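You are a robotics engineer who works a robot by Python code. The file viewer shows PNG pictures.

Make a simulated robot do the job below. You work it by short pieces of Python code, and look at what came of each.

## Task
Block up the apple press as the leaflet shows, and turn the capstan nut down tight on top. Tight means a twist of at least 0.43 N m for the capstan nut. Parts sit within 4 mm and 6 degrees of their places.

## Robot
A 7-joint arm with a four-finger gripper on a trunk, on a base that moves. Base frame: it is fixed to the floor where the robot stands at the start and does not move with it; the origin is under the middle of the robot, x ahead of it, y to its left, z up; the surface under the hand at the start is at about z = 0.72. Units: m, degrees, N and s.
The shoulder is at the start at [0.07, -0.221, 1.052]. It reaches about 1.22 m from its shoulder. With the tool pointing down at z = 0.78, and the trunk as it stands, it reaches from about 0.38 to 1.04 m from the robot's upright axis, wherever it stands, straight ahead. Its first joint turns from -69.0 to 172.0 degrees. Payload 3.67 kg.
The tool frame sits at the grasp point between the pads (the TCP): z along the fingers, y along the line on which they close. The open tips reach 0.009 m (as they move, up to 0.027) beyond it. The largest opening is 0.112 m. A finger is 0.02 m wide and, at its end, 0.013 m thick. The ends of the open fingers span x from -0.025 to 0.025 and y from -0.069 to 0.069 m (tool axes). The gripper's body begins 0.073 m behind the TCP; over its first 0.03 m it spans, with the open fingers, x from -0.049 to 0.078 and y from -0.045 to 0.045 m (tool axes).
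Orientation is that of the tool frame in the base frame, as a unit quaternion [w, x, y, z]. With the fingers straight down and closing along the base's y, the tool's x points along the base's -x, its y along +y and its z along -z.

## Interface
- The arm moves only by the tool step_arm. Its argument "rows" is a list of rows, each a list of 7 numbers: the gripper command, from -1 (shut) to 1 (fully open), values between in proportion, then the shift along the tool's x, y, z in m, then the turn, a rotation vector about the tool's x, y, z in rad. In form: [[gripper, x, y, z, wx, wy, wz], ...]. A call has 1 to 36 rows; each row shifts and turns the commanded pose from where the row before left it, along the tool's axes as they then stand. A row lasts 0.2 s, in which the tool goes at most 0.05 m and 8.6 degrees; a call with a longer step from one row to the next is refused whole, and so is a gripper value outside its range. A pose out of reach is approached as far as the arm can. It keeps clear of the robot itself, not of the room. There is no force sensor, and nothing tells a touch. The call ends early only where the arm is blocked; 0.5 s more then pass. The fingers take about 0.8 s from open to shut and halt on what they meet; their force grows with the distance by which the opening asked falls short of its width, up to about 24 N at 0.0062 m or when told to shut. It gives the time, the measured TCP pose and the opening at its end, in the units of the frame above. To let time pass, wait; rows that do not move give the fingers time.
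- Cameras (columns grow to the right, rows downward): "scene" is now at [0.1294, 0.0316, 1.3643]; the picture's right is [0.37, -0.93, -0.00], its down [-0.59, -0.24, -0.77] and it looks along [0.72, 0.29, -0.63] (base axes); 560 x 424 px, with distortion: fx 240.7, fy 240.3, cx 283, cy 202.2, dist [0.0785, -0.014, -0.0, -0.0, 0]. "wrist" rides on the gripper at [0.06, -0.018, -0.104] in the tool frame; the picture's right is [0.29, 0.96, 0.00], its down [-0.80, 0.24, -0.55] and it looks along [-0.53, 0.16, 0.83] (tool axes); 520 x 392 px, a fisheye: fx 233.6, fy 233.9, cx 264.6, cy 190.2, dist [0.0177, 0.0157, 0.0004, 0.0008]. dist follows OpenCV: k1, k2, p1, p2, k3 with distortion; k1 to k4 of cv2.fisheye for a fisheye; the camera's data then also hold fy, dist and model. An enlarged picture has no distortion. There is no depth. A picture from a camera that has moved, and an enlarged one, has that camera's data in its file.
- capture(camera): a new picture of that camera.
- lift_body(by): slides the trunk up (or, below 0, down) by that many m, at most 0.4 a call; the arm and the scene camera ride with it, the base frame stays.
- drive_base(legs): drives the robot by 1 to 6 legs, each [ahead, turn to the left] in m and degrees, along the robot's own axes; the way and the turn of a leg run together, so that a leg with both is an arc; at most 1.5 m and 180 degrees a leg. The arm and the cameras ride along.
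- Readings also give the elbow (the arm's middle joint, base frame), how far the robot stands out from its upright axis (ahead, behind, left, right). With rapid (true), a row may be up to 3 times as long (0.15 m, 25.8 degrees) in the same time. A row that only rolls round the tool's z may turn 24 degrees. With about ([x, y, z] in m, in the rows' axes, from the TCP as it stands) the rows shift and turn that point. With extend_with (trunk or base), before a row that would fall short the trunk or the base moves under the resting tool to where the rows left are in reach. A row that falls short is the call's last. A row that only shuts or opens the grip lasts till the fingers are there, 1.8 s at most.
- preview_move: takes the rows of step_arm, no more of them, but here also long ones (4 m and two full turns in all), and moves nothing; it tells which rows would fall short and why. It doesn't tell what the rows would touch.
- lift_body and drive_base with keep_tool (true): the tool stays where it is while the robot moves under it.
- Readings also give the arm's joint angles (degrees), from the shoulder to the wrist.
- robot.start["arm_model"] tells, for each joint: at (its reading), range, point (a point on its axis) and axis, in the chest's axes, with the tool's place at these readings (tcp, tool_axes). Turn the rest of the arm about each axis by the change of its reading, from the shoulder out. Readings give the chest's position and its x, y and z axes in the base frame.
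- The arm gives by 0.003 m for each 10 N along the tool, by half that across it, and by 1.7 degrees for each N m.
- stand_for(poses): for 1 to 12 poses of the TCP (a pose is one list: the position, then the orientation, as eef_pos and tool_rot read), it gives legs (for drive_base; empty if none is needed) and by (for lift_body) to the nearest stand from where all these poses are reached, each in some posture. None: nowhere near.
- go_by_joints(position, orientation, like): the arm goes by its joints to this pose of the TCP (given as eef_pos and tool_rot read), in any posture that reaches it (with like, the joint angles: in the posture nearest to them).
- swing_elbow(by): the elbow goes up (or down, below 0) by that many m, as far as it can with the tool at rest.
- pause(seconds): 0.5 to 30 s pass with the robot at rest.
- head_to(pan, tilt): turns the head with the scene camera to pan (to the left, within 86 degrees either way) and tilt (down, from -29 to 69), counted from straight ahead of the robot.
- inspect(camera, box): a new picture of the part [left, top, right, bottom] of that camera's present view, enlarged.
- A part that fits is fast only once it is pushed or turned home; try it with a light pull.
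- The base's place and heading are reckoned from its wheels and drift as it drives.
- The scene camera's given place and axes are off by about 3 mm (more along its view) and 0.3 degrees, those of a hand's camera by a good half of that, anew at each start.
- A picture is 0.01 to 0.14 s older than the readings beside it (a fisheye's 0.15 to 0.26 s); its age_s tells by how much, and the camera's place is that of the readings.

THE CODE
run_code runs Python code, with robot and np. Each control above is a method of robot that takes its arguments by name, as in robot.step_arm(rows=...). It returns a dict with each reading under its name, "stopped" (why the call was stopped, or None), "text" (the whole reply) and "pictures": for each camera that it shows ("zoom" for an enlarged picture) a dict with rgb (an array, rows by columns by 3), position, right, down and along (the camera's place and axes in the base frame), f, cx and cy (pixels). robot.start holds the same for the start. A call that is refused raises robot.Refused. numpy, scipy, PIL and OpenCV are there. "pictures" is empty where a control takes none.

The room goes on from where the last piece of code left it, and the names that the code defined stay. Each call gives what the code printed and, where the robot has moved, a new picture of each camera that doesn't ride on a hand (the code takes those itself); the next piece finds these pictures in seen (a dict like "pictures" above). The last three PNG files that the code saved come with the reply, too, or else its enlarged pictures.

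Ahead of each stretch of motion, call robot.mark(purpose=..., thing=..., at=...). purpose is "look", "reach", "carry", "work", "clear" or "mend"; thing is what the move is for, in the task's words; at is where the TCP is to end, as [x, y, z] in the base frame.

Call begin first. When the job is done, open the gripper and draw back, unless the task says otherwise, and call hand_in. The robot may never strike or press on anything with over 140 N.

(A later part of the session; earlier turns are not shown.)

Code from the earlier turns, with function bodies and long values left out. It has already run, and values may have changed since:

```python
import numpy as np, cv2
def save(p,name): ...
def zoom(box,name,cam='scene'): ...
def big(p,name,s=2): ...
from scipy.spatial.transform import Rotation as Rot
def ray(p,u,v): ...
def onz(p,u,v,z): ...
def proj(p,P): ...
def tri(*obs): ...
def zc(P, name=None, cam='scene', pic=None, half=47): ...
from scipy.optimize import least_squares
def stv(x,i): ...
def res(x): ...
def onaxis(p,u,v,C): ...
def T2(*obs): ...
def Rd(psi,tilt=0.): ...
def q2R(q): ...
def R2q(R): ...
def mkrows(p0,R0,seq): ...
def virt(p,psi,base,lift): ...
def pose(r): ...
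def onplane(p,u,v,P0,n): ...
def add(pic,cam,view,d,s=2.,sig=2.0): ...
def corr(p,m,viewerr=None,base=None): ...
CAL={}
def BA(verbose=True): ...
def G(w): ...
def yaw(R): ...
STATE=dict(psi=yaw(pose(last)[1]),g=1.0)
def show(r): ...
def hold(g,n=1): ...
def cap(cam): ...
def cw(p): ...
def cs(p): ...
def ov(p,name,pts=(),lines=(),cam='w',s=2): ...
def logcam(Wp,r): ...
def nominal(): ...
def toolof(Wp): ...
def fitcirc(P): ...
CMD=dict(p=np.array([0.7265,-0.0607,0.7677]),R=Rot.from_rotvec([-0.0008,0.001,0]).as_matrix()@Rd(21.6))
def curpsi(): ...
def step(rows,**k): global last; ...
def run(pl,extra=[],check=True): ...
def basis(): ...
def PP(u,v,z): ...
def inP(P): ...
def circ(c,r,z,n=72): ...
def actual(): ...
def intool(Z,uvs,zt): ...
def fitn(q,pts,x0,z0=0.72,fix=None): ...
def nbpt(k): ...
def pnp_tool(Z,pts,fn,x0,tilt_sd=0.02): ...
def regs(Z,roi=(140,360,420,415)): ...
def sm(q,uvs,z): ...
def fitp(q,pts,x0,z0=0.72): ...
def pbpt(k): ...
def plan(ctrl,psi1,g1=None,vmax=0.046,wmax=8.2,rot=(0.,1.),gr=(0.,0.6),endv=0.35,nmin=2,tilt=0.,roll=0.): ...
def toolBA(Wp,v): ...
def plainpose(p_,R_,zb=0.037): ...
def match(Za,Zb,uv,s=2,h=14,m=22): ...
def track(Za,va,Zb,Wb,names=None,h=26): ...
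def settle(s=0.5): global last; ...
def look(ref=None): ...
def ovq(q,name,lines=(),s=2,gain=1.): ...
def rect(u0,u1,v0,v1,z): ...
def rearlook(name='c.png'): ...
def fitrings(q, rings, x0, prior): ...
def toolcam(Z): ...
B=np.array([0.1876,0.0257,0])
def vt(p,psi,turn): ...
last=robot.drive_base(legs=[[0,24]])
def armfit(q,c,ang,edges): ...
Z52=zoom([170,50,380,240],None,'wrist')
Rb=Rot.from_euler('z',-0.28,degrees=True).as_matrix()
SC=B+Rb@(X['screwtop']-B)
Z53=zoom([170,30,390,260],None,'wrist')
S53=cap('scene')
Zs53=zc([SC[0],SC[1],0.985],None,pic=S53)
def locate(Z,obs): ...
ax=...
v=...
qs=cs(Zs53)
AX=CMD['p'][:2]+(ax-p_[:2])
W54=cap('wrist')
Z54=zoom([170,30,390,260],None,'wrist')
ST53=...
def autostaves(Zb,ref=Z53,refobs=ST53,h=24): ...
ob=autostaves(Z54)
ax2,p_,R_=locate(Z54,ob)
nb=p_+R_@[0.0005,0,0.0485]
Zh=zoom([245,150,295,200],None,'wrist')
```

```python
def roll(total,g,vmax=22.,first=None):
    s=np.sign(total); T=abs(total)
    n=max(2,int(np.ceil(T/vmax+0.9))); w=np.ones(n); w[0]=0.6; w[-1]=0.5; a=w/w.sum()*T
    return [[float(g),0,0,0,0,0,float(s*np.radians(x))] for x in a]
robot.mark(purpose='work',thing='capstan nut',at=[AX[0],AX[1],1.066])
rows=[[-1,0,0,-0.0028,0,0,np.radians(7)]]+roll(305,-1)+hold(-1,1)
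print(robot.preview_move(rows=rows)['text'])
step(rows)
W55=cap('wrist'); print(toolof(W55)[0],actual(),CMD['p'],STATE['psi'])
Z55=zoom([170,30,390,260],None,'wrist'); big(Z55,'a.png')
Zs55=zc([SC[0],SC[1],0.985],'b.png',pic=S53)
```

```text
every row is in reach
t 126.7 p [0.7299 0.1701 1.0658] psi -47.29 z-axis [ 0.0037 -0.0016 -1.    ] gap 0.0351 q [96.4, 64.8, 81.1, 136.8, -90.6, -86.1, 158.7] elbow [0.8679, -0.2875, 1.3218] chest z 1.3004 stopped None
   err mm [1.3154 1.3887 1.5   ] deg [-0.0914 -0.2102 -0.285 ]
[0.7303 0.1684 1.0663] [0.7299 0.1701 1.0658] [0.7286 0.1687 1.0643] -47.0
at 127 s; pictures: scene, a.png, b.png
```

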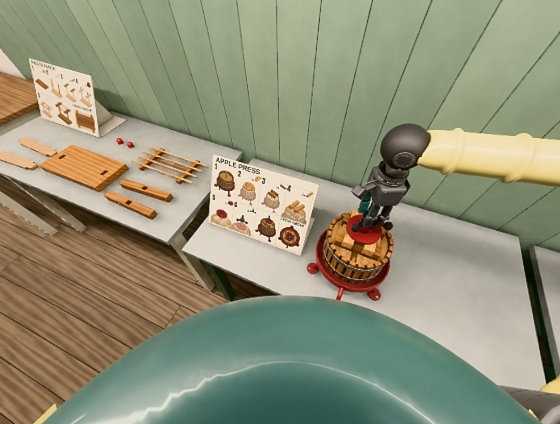

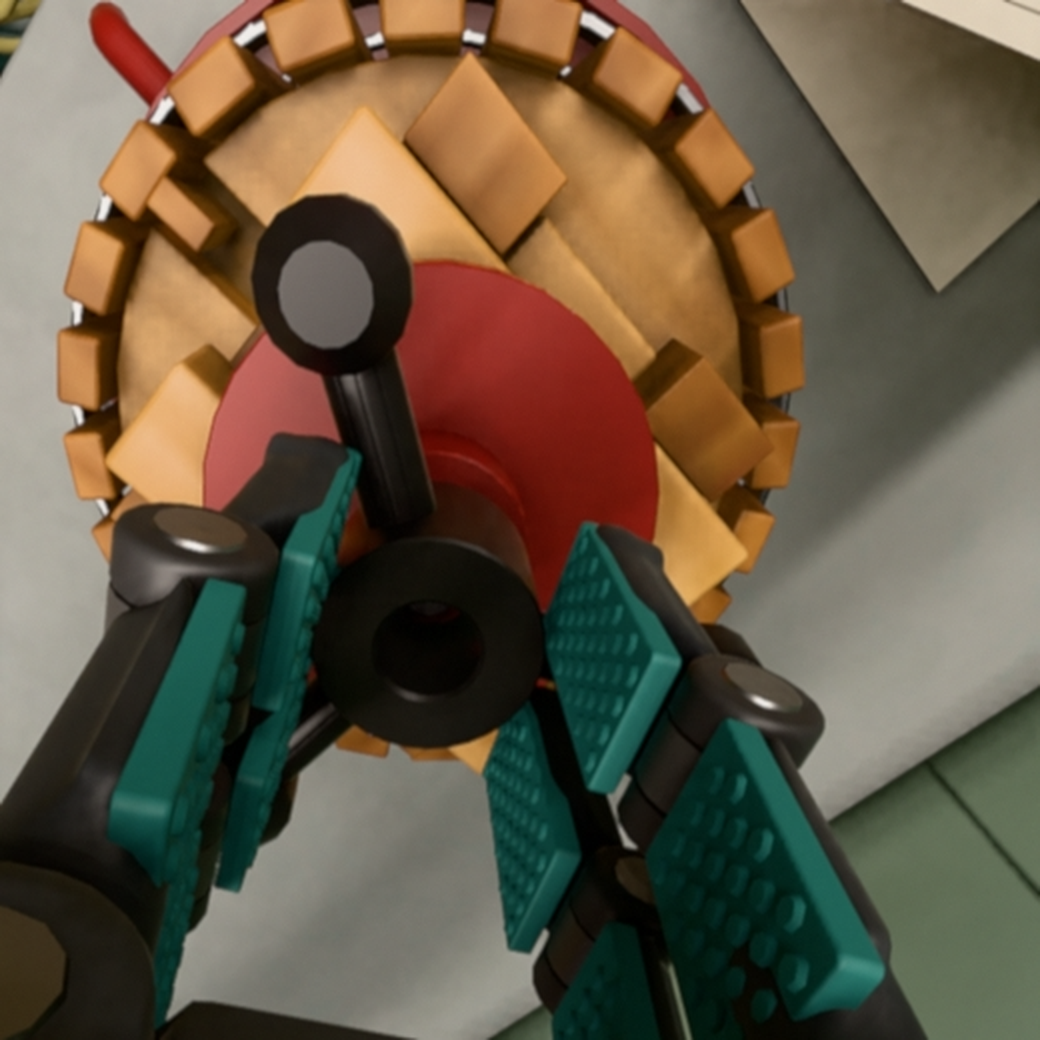

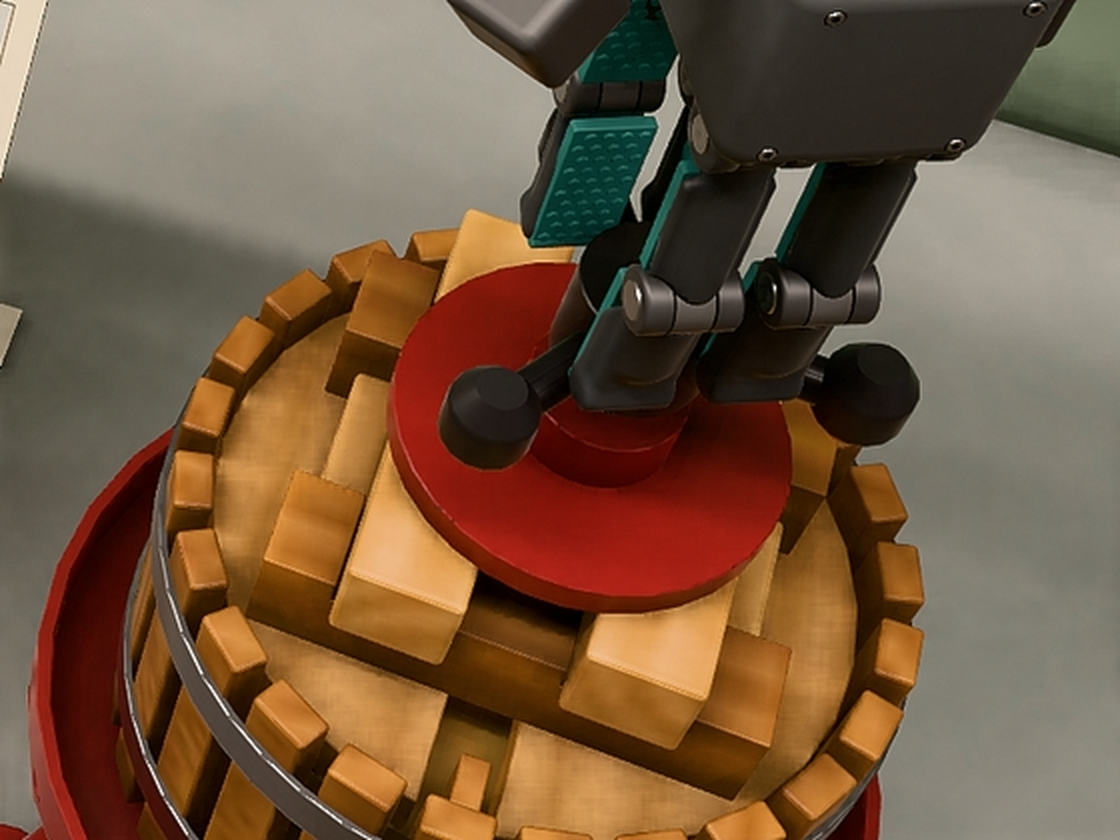

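```python
GO=G(0.046)
def windback(deg,dz_end,lift=0.0135):
    rows=[[GO,0,0,0,0,0,0],[GO,0,0,-lift,0,0,0]]
    rows+=roll(-deg,GO,vmax=23.5)
    rows+=[[GO,0,0,0.6*(lift-dz_end),0,0,0],[GO,0,0,0.4*(lift-dz_end),0,0,0]]
    return rows
def level_rows(rows):
    return rows
rows=windback(300-1.5,0.0015)
print(len(rows),robot.preview_move(rows=rows)['text'])
step(rows)
W56=cap('wrist'); print(toolof(W56)[0],actual(),CMD['p'],STATE['psi'])
Z56=zoom([170,30,390,260],None,'wrist'); big(Z56,'a.png')
Zs56=zc([SC[0],SC[1],0.985],'b.png',pic=S53)
```

```text
18 every row is in reach
t 131.3 p [0.7292 0.169  1.0653] psi -108.39 z-axis [-0.0032 -0.0023 -1.    ] gap 0.0459 q [95.6, 65.0, 81.5, 136.8, -90.8, -86.0, -140.2] elbow [0.8704, -0.2917, 1.3211] chest z 1.3026 stopped None
   err mm [ 0.6154  0.2887 -0.5   ] deg [-0.1339  0.186   0.1082]
[0.7296 0.1681 1.0655] [0.7292 0.169  1.0653] [0.7286 0.1687 1.0658] 251.5
at 131 s; pictures: scene, a.png, b.png
```

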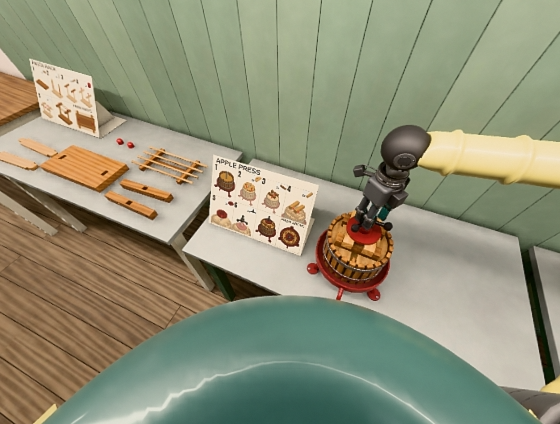

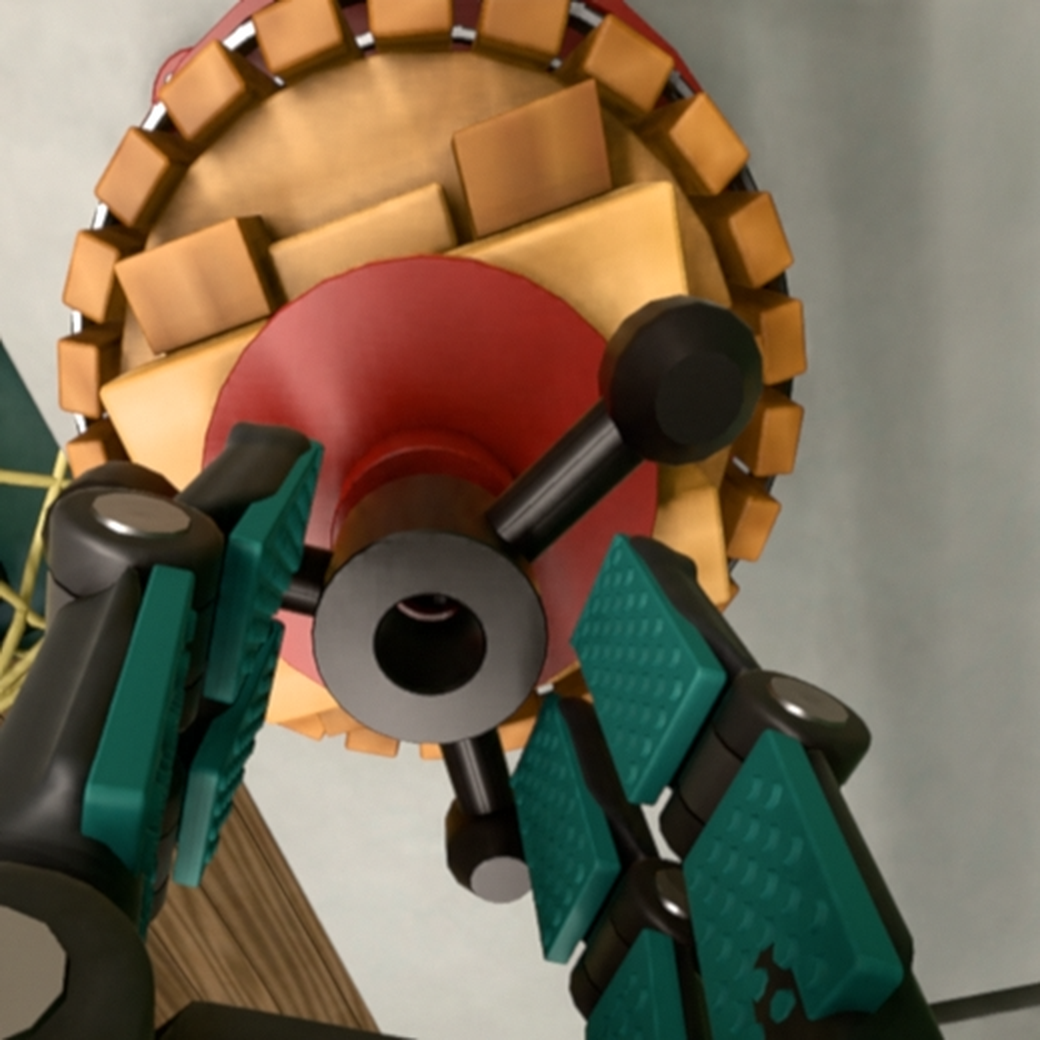

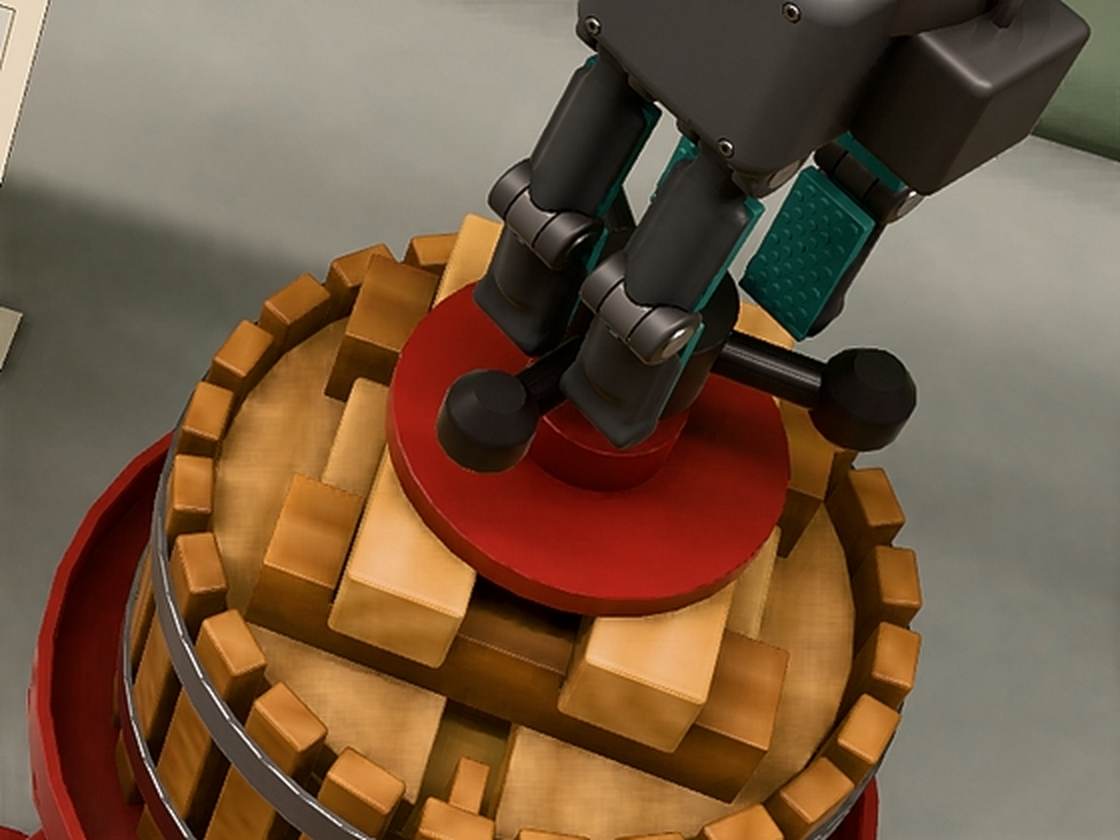

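```python
print(CMD, STATE, AX, GO)
print(np.round(np.array(roll(286,-1)),4))
print(np.round(np.array(windback(300,0.0)),4))
Z=zoom([170,30,390,260],'w.png','wrist')
zc([SC[0],SC[1],0.985],'b.png',pic=S53)
```

```text
{'p': array([0.7286, 0.1687, 1.0658]), 'R': array([[ 0.3173,  0.9483,  0.    ],
       [ 0.9483, -0.3173,  0.    ],
       [-0.    , -0.    , -1.    ]])} {'psi': np.float64(251.5), 'g': -0.1785714285714286} [0.7286 0.1687] -0.1785714285714286
[[-1.      0.      0.      0.      0.      0.      0.2286]
 [-1.      0.      0.      0.      0.      0.      0.381 ]
 [-1.      0.      0.      0.      0.      0.      0.381 ]
 [-1.      0.      0.      0.      0.      0.      0.381 ]
 [-1.      0.      0.      0.      0.      0.      0.381 ]
 [-1.      0.      0.      0.      0.      0.      0.381 ]
 [-1.      0.      0.      0.      0.      0.      0.381 ]
 [-1.      0.      0.      0.      0.      0.      0.381 ]
 [-1.      0.      0.      0.      0.      0.      0.381 ]
 [-1.      0.      0.      0.      0.      0.      0.381 ]
 [-1.      0.      0.      0.      0.      0.      0.381 ]
 [-1.      0.      0.      0.      0.      0.      0.381 ]
 [-1.      0.      0.      0.      0.      0.      0.381 ]
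 [-1.      0.      0.      0.      0.      0.      0.1905]]
[[-0.1786  0.      0.      0.      0.      0.      0.    ]
 [-0.1786  0.      0.     -0.0135  0.      0.      0.    ]
 [-0.1786  0.      0.      0.      0.      0.     -0.2398]
 [-0.1786  0.      0.      0.      0.      0.     -0.3997]
 [-0.1786  0.      0.      0.      0.      0.     -0.3997]
 [-0.1786  0.      0.      0.      0.      0.     -0.3997]
 [-0.1786  0.      0.      0.      0.      0.     -0.3997]
 [-0.1786  0.      0.      0.      0.      0.     -0.3997]
 [-0.1786  0.      0.      0.      0.      0.     -0.3997]
 [-0.1786  0.      0.      0.      0.      0.     -0.3997]
 [-0.1786  0.      0.      0.      0.      0.     -0.3997]
 [-0.1786  0.      0.      0.      0.      0.     -0.3997]
 [-0.1786  0.      0.      0.      0.      0.     -0.3997]
 [-0.1786  0.      0.      0.      0.      0.     -0.3997]
 [-0.1786  0.      0.      0.      0.      0.     -0.3997]
 [-0.1786  0.      0.      0.      0.      0.     -0.1998]
 [-0.1786  0.      0.      0.0081  0.      0.      0.    ]
 [-0.1786  0.      0.      0.0054  0.      0.      0.    ]]
at 131 s; pictures: w.png, b.png
```

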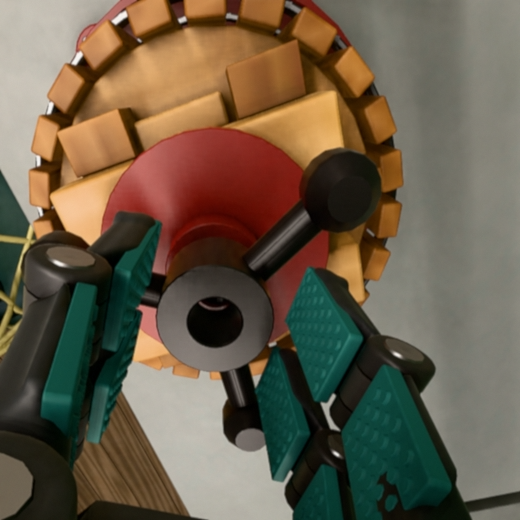

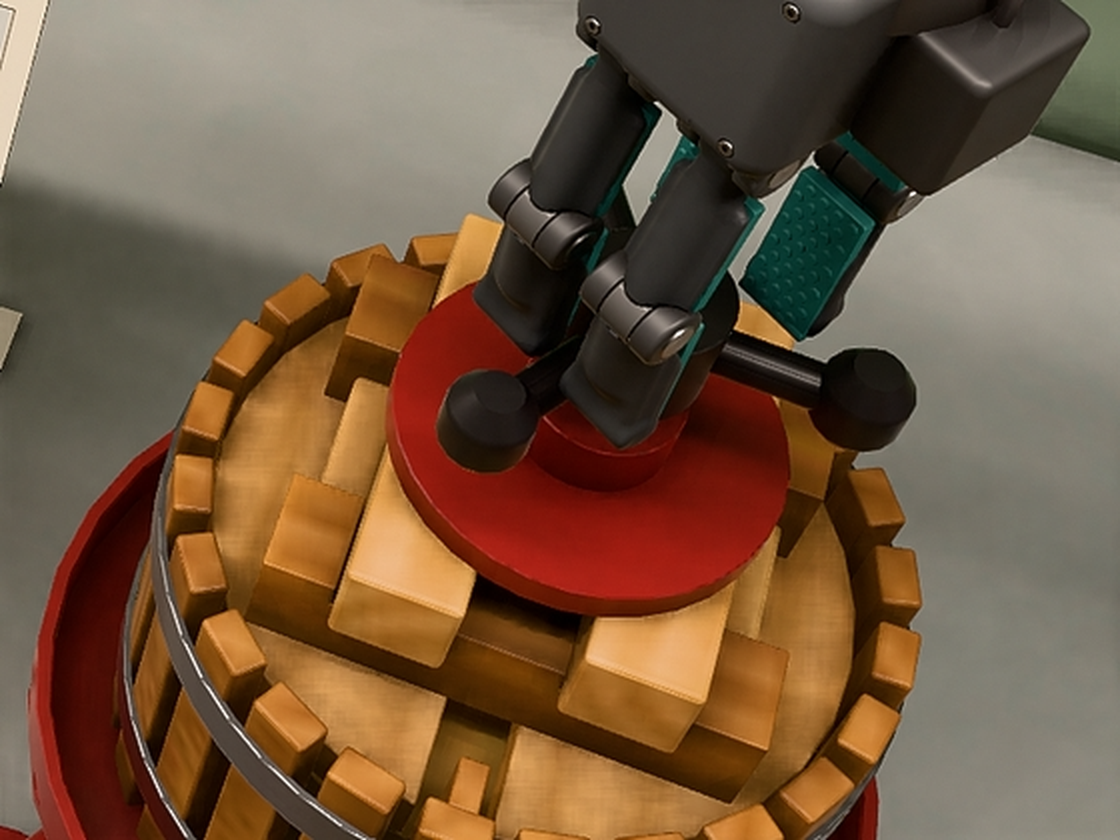

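```python
def stroke(deg,pitch=0.004):
    dz=pitch*deg/360
    return [[-1.,0,0,dz*0.5,0,0,float(np.radians(8))]]+roll_mid(deg-16)+[[-1.,0,0,dz*0.5,0,0,float(np.radians(8))]]
def roll_mid(T,vmax=22.):
    n=max(2,int(np.ceil(T/vmax+0.5))); w=np.ones(n); w[0]=0.75; w[-1]=0.75; a=w/w.sum()*T
    return [[-1.,0,0,0,0,0,float(np.radians(x))] for x in a]
print(np.degrees(np.array(stroke(300))[:,6]))
robot.mark(purpose='work',thing='capstan nut',at=[float(AX[0]),float(AX[1]),float(CMD['p'][2]-0.0033)])
step(hold(-1))
Za=zoom([170,30,390,260],'w0.png','wrist')
step(stroke(300))
Zb=zoom([170,30,390,260],'w.png','wrist')
zc([SC[0],SC[1],0.985],'b.png',pic=S53)
```

```text
[ 8.     15.7778 21.037  21.037  21.037  21.037  21.037  21.037  21.037  21.037  21.037  21.037  21.037  21.037  15.7778  8.    ]
t 132.3 p [0.7295 0.1694 1.0656] psi -108.55 z-axis [-0.0005 -0.0028 -1.    ] gap 0.0357 q [95.8, 65.0, 81.4, 136.8, -90.9, -85.9, -140.1] elbow [0.8704, -0.2917, 1.3211] chest z 1.3026 stopped None
   err mm [ 0.9154  0.6887 -0.2   ] deg [-0.1599  0.026  -0.0517]
t 135.9 p [0.7293 0.1686 1.0626] psi -48.41 z-axis [ 0.0063 -0.0006 -1.    ] gap 0.0351 q [94.9, 64.9, 82.5, 136.9, -91.1, -86.6, 159.9] elbow [0.8682, -0.291, 1.3126] chest z 1.2988 stopped None
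   err mm [ 0.7154 -0.1113  0.1333] deg [-0.0367 -0.3605  0.0863]
at 136 s; pictures: scene, w0.png, w.png, b.png
```

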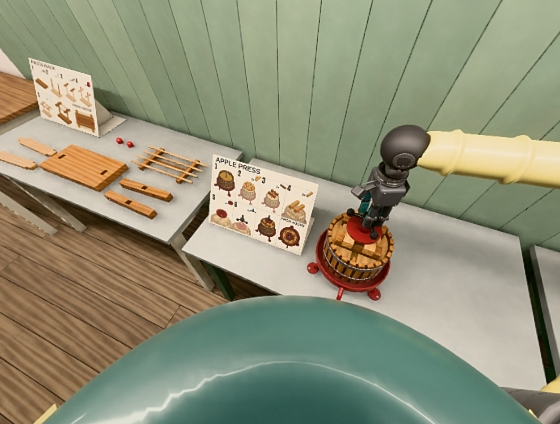

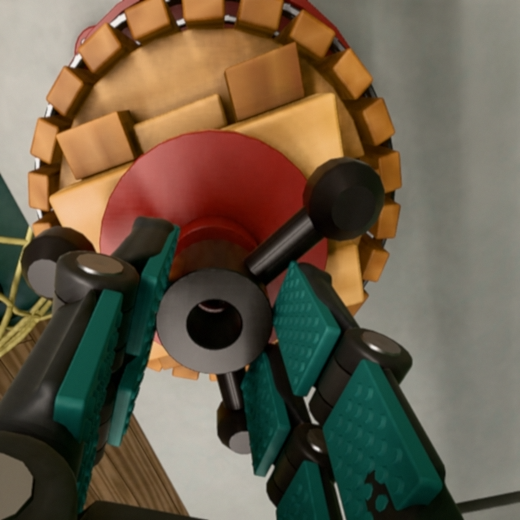

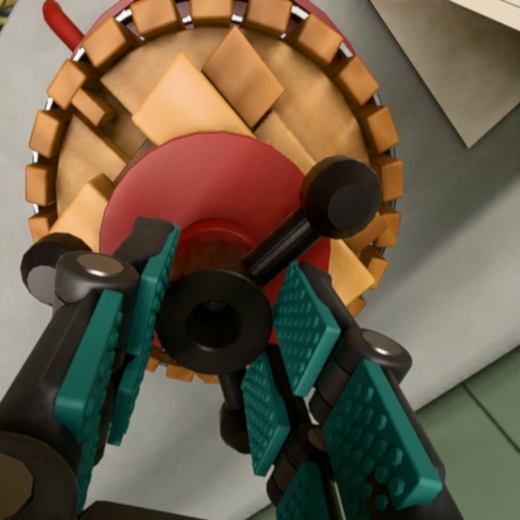

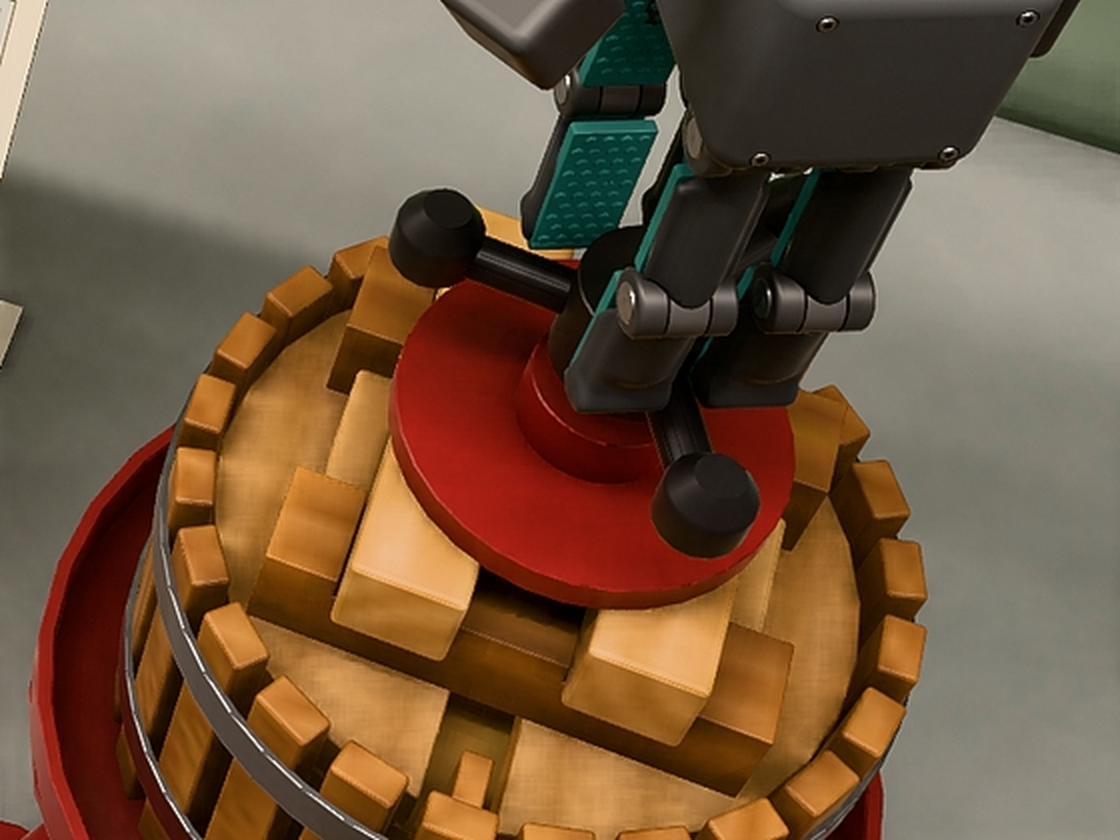

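```python
robot.mark(purpose='work',thing='capstan nut',at=[float(AX[0]),float(AX[1]),float(CMD['p'][2]-0.0033)])
step(windback(300,0.0)+hold(-1))
Za=zoom([170,30,390,260],'w0.png','wrist')
if last['stopped'] is None and 0.034<last['gripper_opening' if 'gripper_opening' in last else [k for k in last if 'open' in k or 'gap' in k][0]]<0.0368:
    step(stroke(300))
Zb=zoom([170,30,390,260],'w.png','wrist')
zc([SC[0],SC[1],0.985],'b.png',pic=S53)
print(list(last.keys()))
```

```text
t 141.1 p [0.7294 0.1683 1.0627] psi -108.39 z-axis [-0.0012  0.0016 -1.    ] gap 0.0351 q [95.3, 65.0, 82.2, 136.8, -90.7, -86.4, -140.2] elbow [0.8693, -0.2919, 1.3159] chest z 1.2975 stopped None
   err mm [ 0.8154 -0.4113  0.2333] deg [0.093  0.067  0.1082]
t 144.7 p [0.7306 0.1691 1.0602] psi -48.67 z-axis [ 0.001  -0.0026 -1.    ] gap 0.0351 q [92.7, 64.9, 84.5, 136.8, -91.5, -87.3, 160.1] elbow [0.8668, -0.2946, 1.3043] chest z 1.2984 stopped None
   err mm [2.0154 0.3887 1.0667] deg [-0.1516 -0.0574 -0.1697]
['stopped', 'text', 'time_s', 'eef_pos', 'tool_rot', 'finger_gap', 'joint angles', 'elbow', "joints allow a turn about the tool's z of", 'trunk travel left (down, up)', 'robot x, y, heading', 'stands out', 'chest position', 'chest axes', 'head pan, tilt', 'pictures']
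at 145 s; pictures: scene, w0.png, w.png, b.png
```

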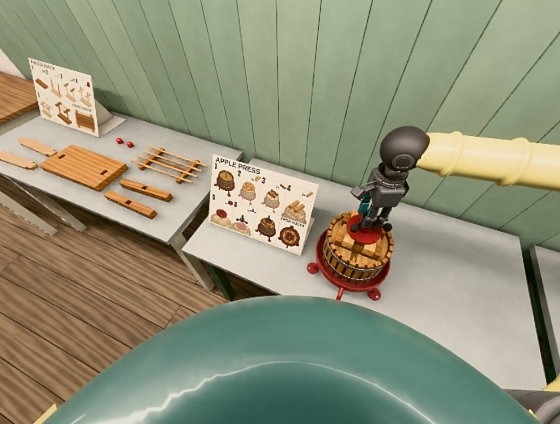

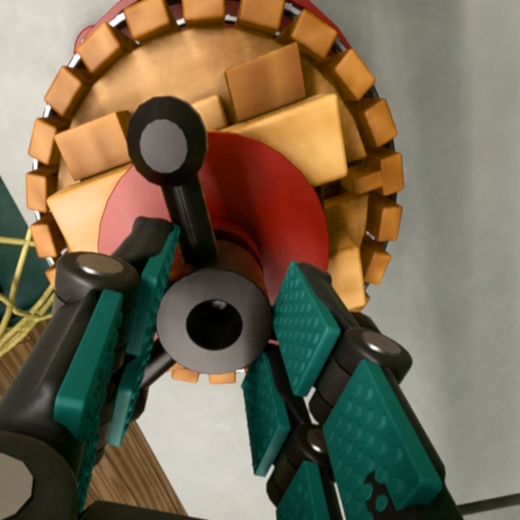

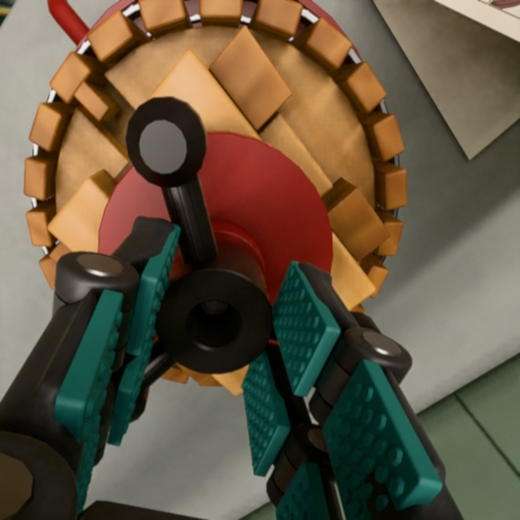

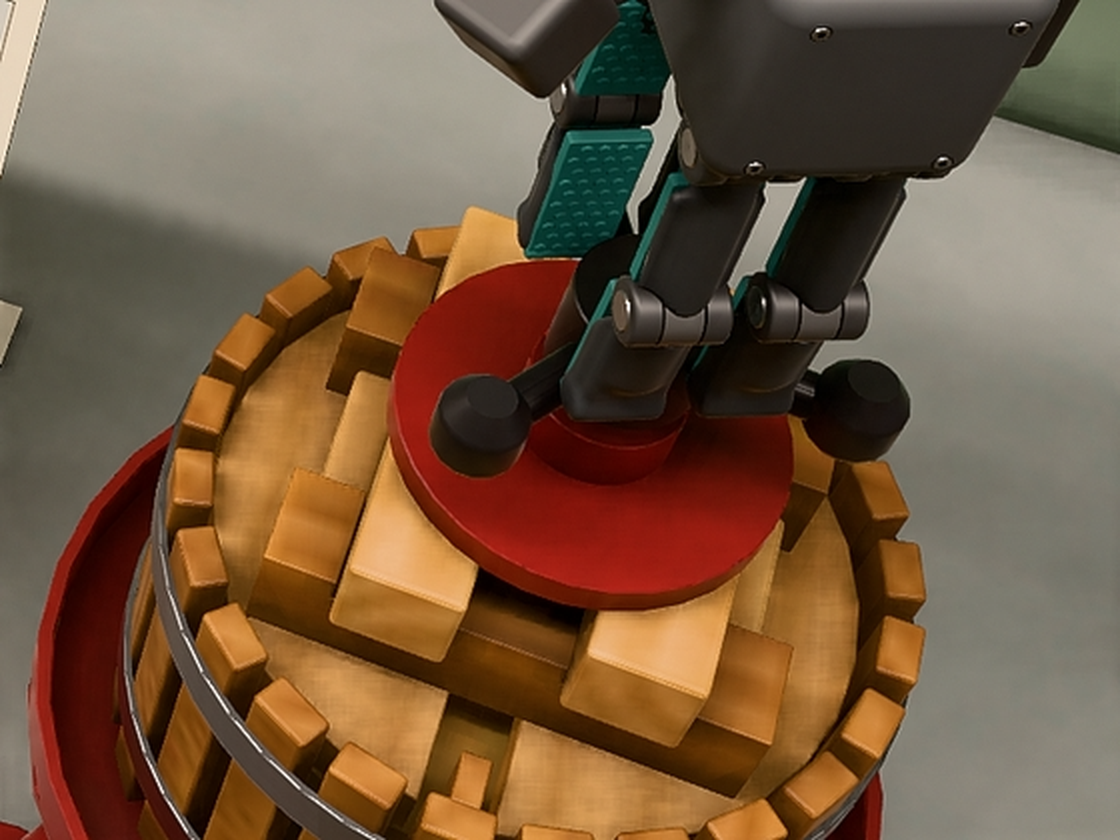

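```python
robot.mark(purpose='work',thing='capstan nut',at=[float(AX[0]),float(AX[1]),float(CMD['p'][2]-0.0033)])
step(windback(300,0.0)+hold(-1))
Za=zoom([170,30,390,260],'w0.png','wrist')
if last['stopped'] is None and 0.034<last['finger_gap']<0.0368:
    step(stroke(300))
Zb=zoom([170,30,390,260],'w.png','wrist')
zc([SC[0],SC[1],0.985],'b.png',pic=S53)
```

```text
t 149.9 p [0.7305 0.1692 1.0599] psi -108.55 z-axis [ 0.0028 -0.0005 -1.    ] gap 0.0351 q [94.3, 64.9, 83.0, 136.8, -91.1, -86.8, -139.9] elbow [0.8709, -0.2887, 1.3102] chest z 1.295 stopped None
   err mm [1.9154 0.4887 0.7667] deg [-0.026  -0.1599 -0.0517]
t 153.5 p [0.731  0.1696 1.0558] psi -48.77 z-axis [ 0.0036 -0.0017 -1.    ] gap 0.0351 q [91.3, 65.0, 85.1, 136.8, -92.6, -87.2, 160.4] elbow [0.8678, -0.2874, 1.3028] chest z 1.303 stopped None
   err mm [2.4154 0.8887 0.    ] deg [-0.0941 -0.2089 -0.2741]
at 153 s; pictures: scene, w0.png, w.png, b.png
```

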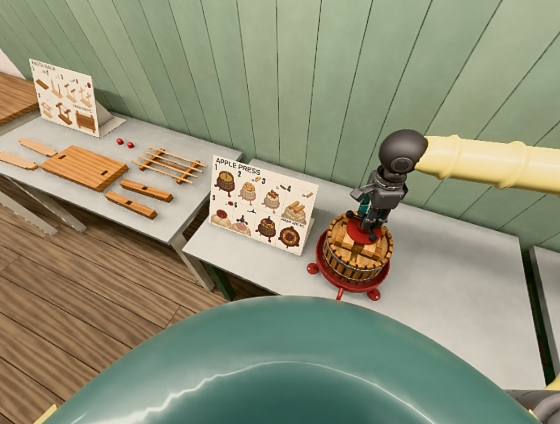

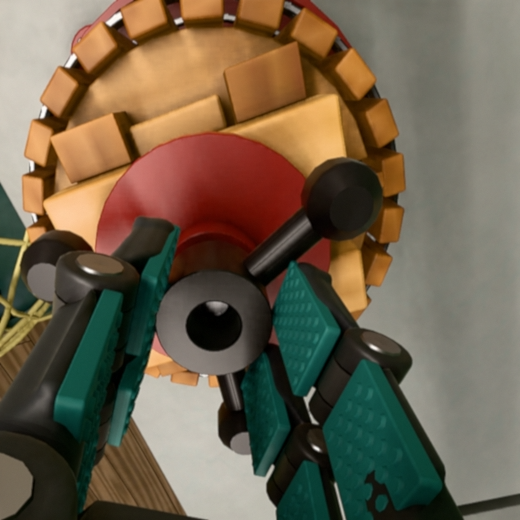

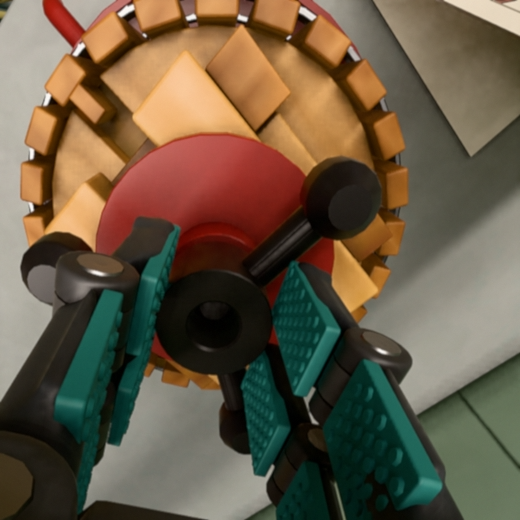

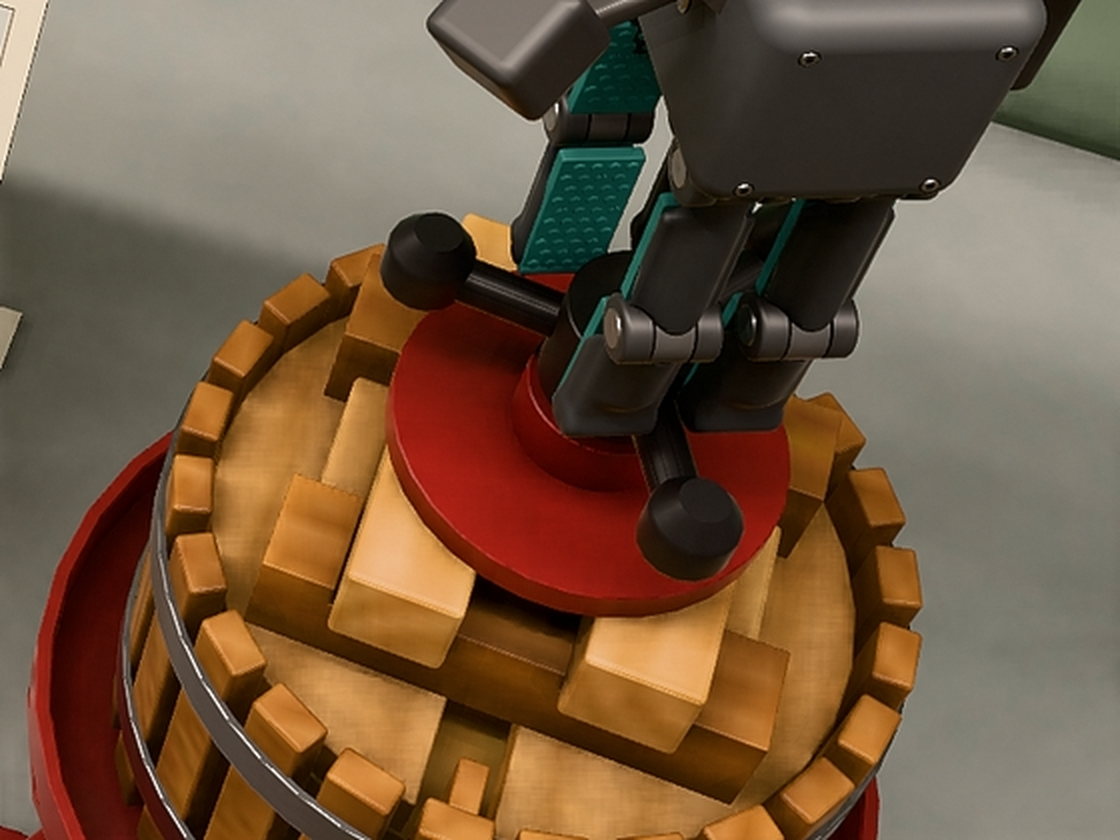

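```python
AX=AX+np.array([0.0009,0.0003])
robot.mark(purpose='work',thing='capstan nut',at=[float(AX[0]),float(AX[1]),float(CMD['p'][2]-0.0033)])
rows=windback(300,0.0)+hold(-1)
d=CMD['R'].T@np.array([AX[0]-CMD['p'][0],AX[1]-CMD['p'][1],0])
rows[1]=list(rows[1]); rows[1][1]=float(d[0]); rows[1][2]=float(d[1])
step(rows)
Za=zoom([170,30,390,260],'w0.png','wrist')
if last['stopped'] is None and 0.034<last['finger_gap']<0.0368:
    step(stroke(300))
Zb=zoom([170,30,390,260],'w.png','wrist')
zc([SC[0],SC[1],0.985],'b.png',pic=S53)
```

```text
t 158.6 p [0.731  0.1692 1.0561] psi -108.80 z-axis [ 0.0016  0.0012 -1.    ] gap 0.0351 q [94.2, 65.0, 82.7, 136.9, -91.5, -86.3, -139.8] elbow [0.8704, -0.2908, 1.3097] chest z 1.2962 stopped None
   err mm [1.5154 0.1887 0.3   ] deg [ 0.067  -0.093  -0.3047]
t 162.4 p [0.7298 0.1677 1.0554] psi -48.77 z-axis [ 0.0045  0.0002 -1.    ] gap 0.0362 q [92.2, 65.0, 84.3, 136.8, -92.3, -87.0, 160.3] elbow [0.8693, -0.2885, 1.3036] chest z 1.2985 stopped None
   err mm [ 0.3154 -1.3113  2.9333] deg [ 0.0103 -0.256  -0.2741]
at 162 s; pictures: scene, w0.png, w.png, b.png
```

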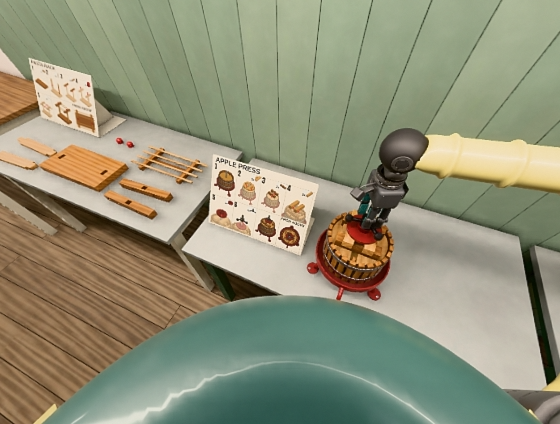

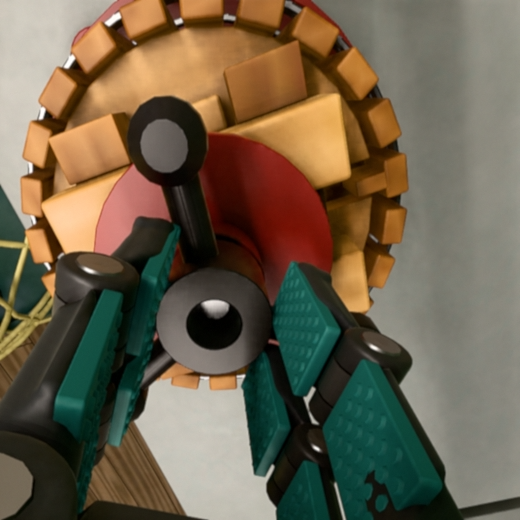

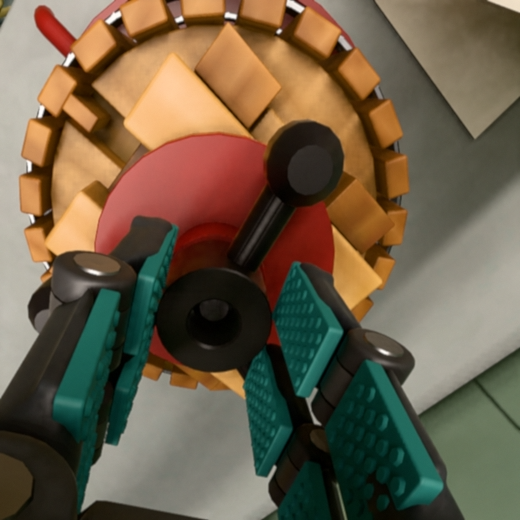

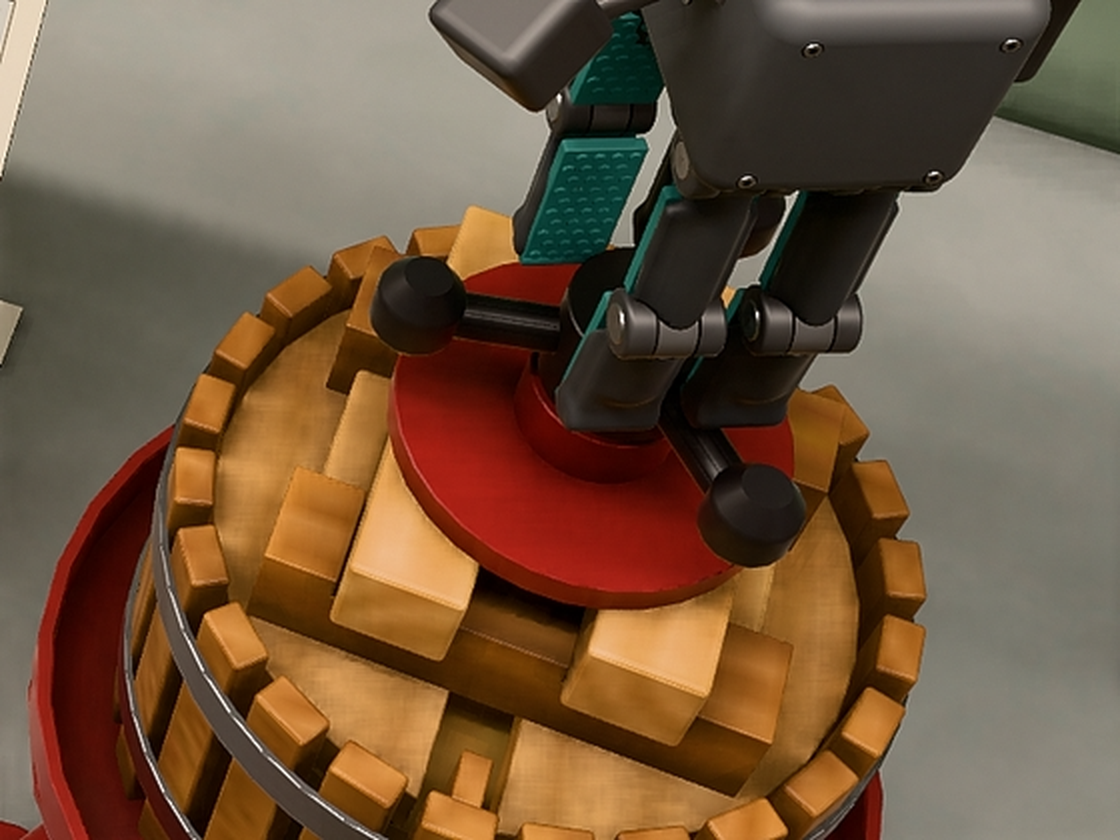

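```python
Z5a,Z5b=Za,Zb
Sn=robot.capture(camera='scene')['pictures']['scene']
z1=zc([0.7304,0.1688,1.01],None,pic=Sn,half=24); big(z1,'b.png')
z2=zoom([215,110,305,200],None,'wrist'); big(z2,'w.png')
print(last['text'])
```

```text
time_s: 162.4
eef_pos: [0.7298, 0.1677, 1.0554]
tool_rot: [0.002, 0.413, 0.911, 0.001]
finger_gap: 0.0362
joint angles: [92.2, 65.0, 84.3, 136.8, -92.3, -87.0, 160.3]
elbow: [0.8693, -0.2885, 1.3036]
joints allow a turn about the tool's z of: [10.0, -330.0]
trunk travel left (down, up): [-0.744, 0.096]
robot x, y, heading: [0.1876, 0.0262, 39.7]
stands out: [0.56, 0.28, 0.3, 0.756]
chest position: [0.1893, 0.0245, 1.2985]
chest axes: [[0.7702, 0.6378, -0.0003], [-0.6378, 0.7702, 0.0007], [0.0007, -0.0004, 1.0]]
head pan, tilt: [0.0, 52.0]
at 162 s; pictures: b.png, w.png
```

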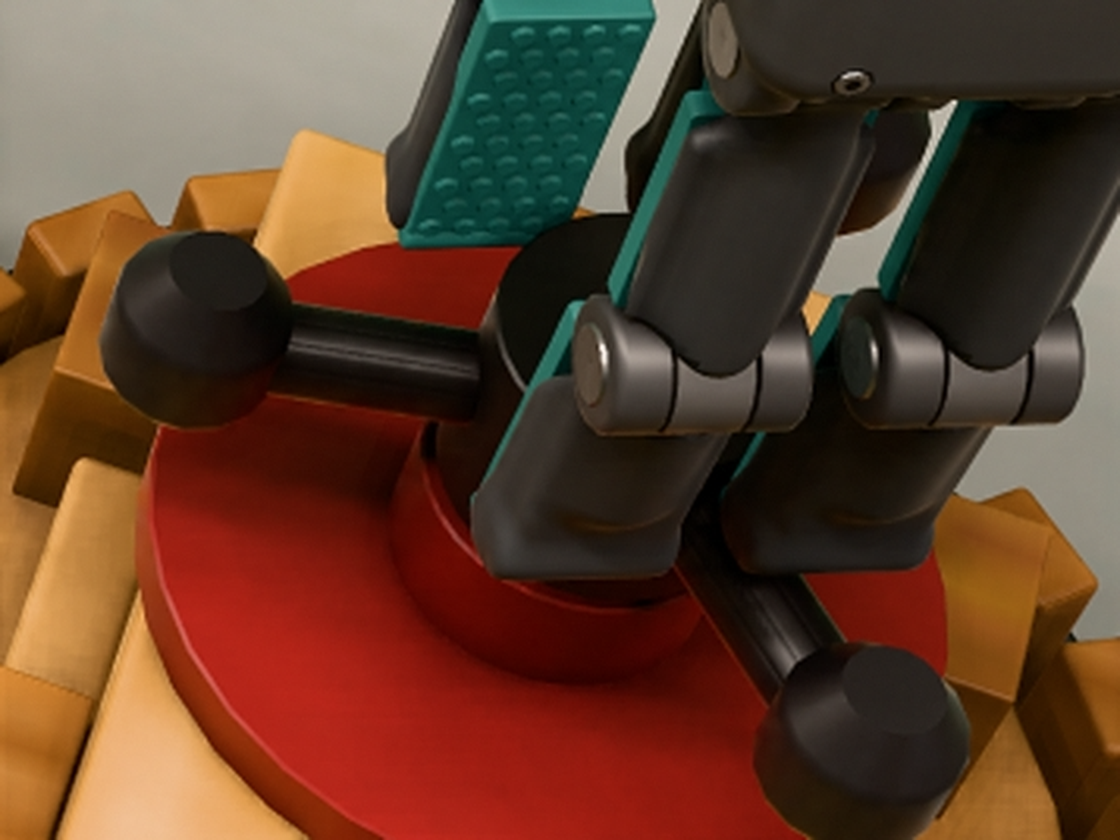

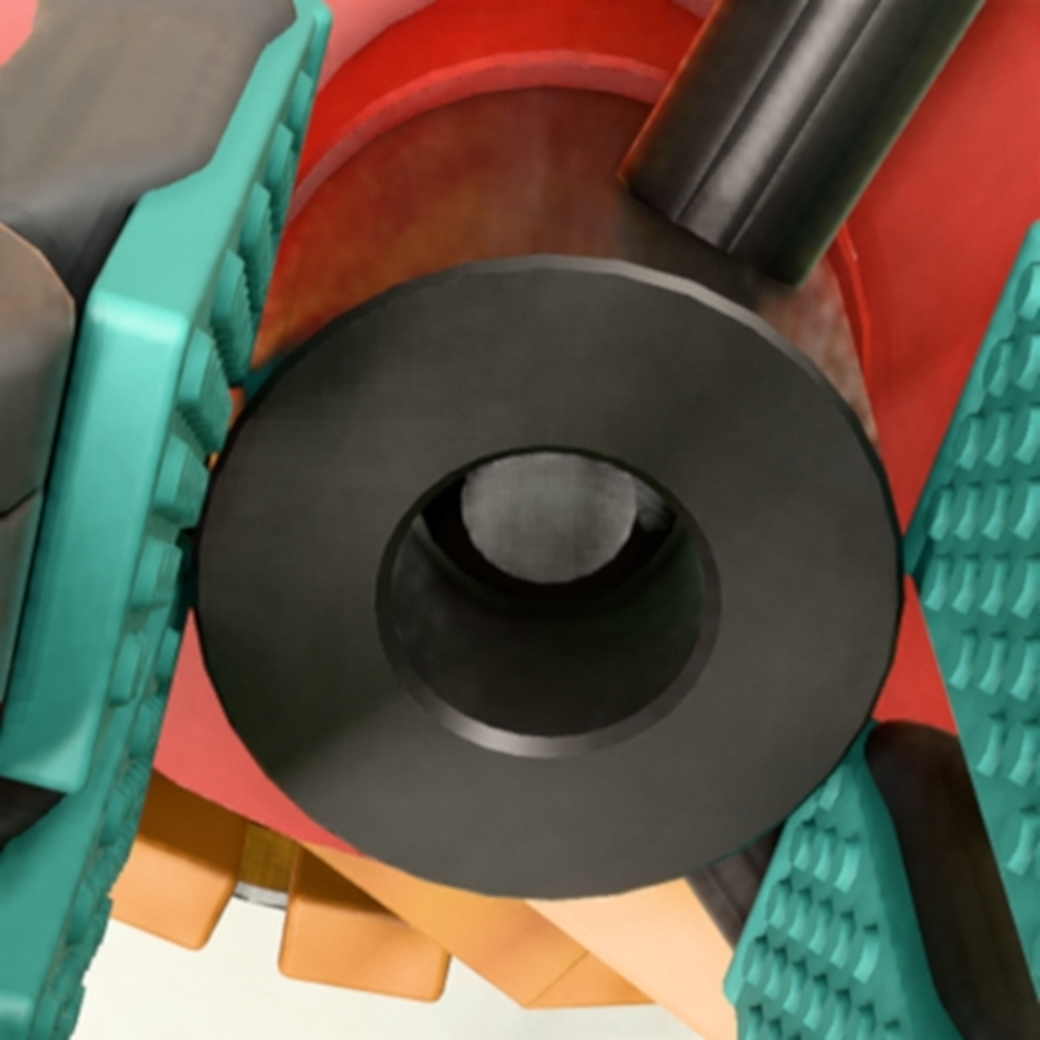

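```python
Zw=zoom([170,30,390,260],None,'wrist'); big(Zw,'w.png')
q=toolcam(z2)
v=fitrings(q,[(0.0184,'zt',[(200,570),(540,257),(902,560),(550,897),(270,380),(820,370),(280,785),(820,785)])],{'x':0,'y':0,'zt':-0.018},{})
v2=fitrings(q,[(0.0184,'zt',[(200,570),(540,257),(902,560),(550,897),(270,380),(820,370),(280,785),(820,785)]),
               ('rh','zb',[(300,215),(400,125),(540,87),(650,103)]),('rb','zb',[(300,178),(400,88),(540,51),(665,70)])],{'x':0,'y':0,'zt':-0.018,'zb':-0.048,'rh':0.0184,'rb':0.021},{'rh':0.0003})
zt=-v['zt']
K=intool(Zw,[(612,340),(428,640)],zt); print(K, np.degrees(np.arctan2(K[0,1]-K[1,1],K[0,0]-K[1,0])), np.linalg.norm(K[0]-K[1]))
p_,R_=toolof(Zw); print('hub top z',p_[2]-zt)
dv=R_@(K[0]-K[1]); print('knob world angle',np.degrees(np.arctan2(dv[1],dv[0])))
qs=cs(z1)
for zz in (1.030,1.033,1.036):
    A=onz(qs,215/2,270/2,zz); B=onz(qs,893/2,690/2,zz)
    print(zz,A,B,np.linalg.norm(A-B),[ (round(float(np.hypot(P[0]-.7304,P[1]-.1688)),4),round(float(np.degrees(np.arctan2(P[1]-.1688,P[0]-.7304))),1)) for P in (A,B)], np.degrees(np.arctan2(*(A-B)[1::-1])))
print(CMD)
```

```text
{'x': 0.001, 'y': 0.0, 'zt': -0.0188} rms 0.25
{'x': 0.001, 'y': -0.0, 'zt': -0.0189, 'zb': -0.0487, 'rh': 0.0183, 'rb': 0.0201} rms 0.43
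[[ 0.0506  0.0103  0.0188]
 [ 0.0024 -0.0005  0.0188]] 12.590089141831145 0.04941623954853782
hub top z 1.0367455244296528
knob world angle 118.66599370119455
1.03 [0.7072 0.2157 1.03  ] [0.7055 0.125  1.03  ] 0.09072402723687899 [(0.0523, 116.3), (0.0504, -119.6)] 88.91650892368229
1.033 [0.705  0.2151 1.033 ] [0.7033 0.1249 1.033 ] 0.09024423302062436 [(0.0528, 118.8), (0.0516, -121.7)] 88.9165089236823
1.036 [0.7027 0.2145 1.036 ] [0.701  0.1248 1.036 ] 0.08976443880436967 [(0.0535, 121.2), (0.0529, -123.7)] 88.91650892368224
{'p': array([0.7295, 0.169 , 1.0525]), 'R': array([[-0.6626,  0.749 ,  0.    ],
       [ 0.749 ,  0.6626,  0.    ],
       [ 0.    , -0.    , -1.    ]])}
at 162 s; pictures: w.png
```

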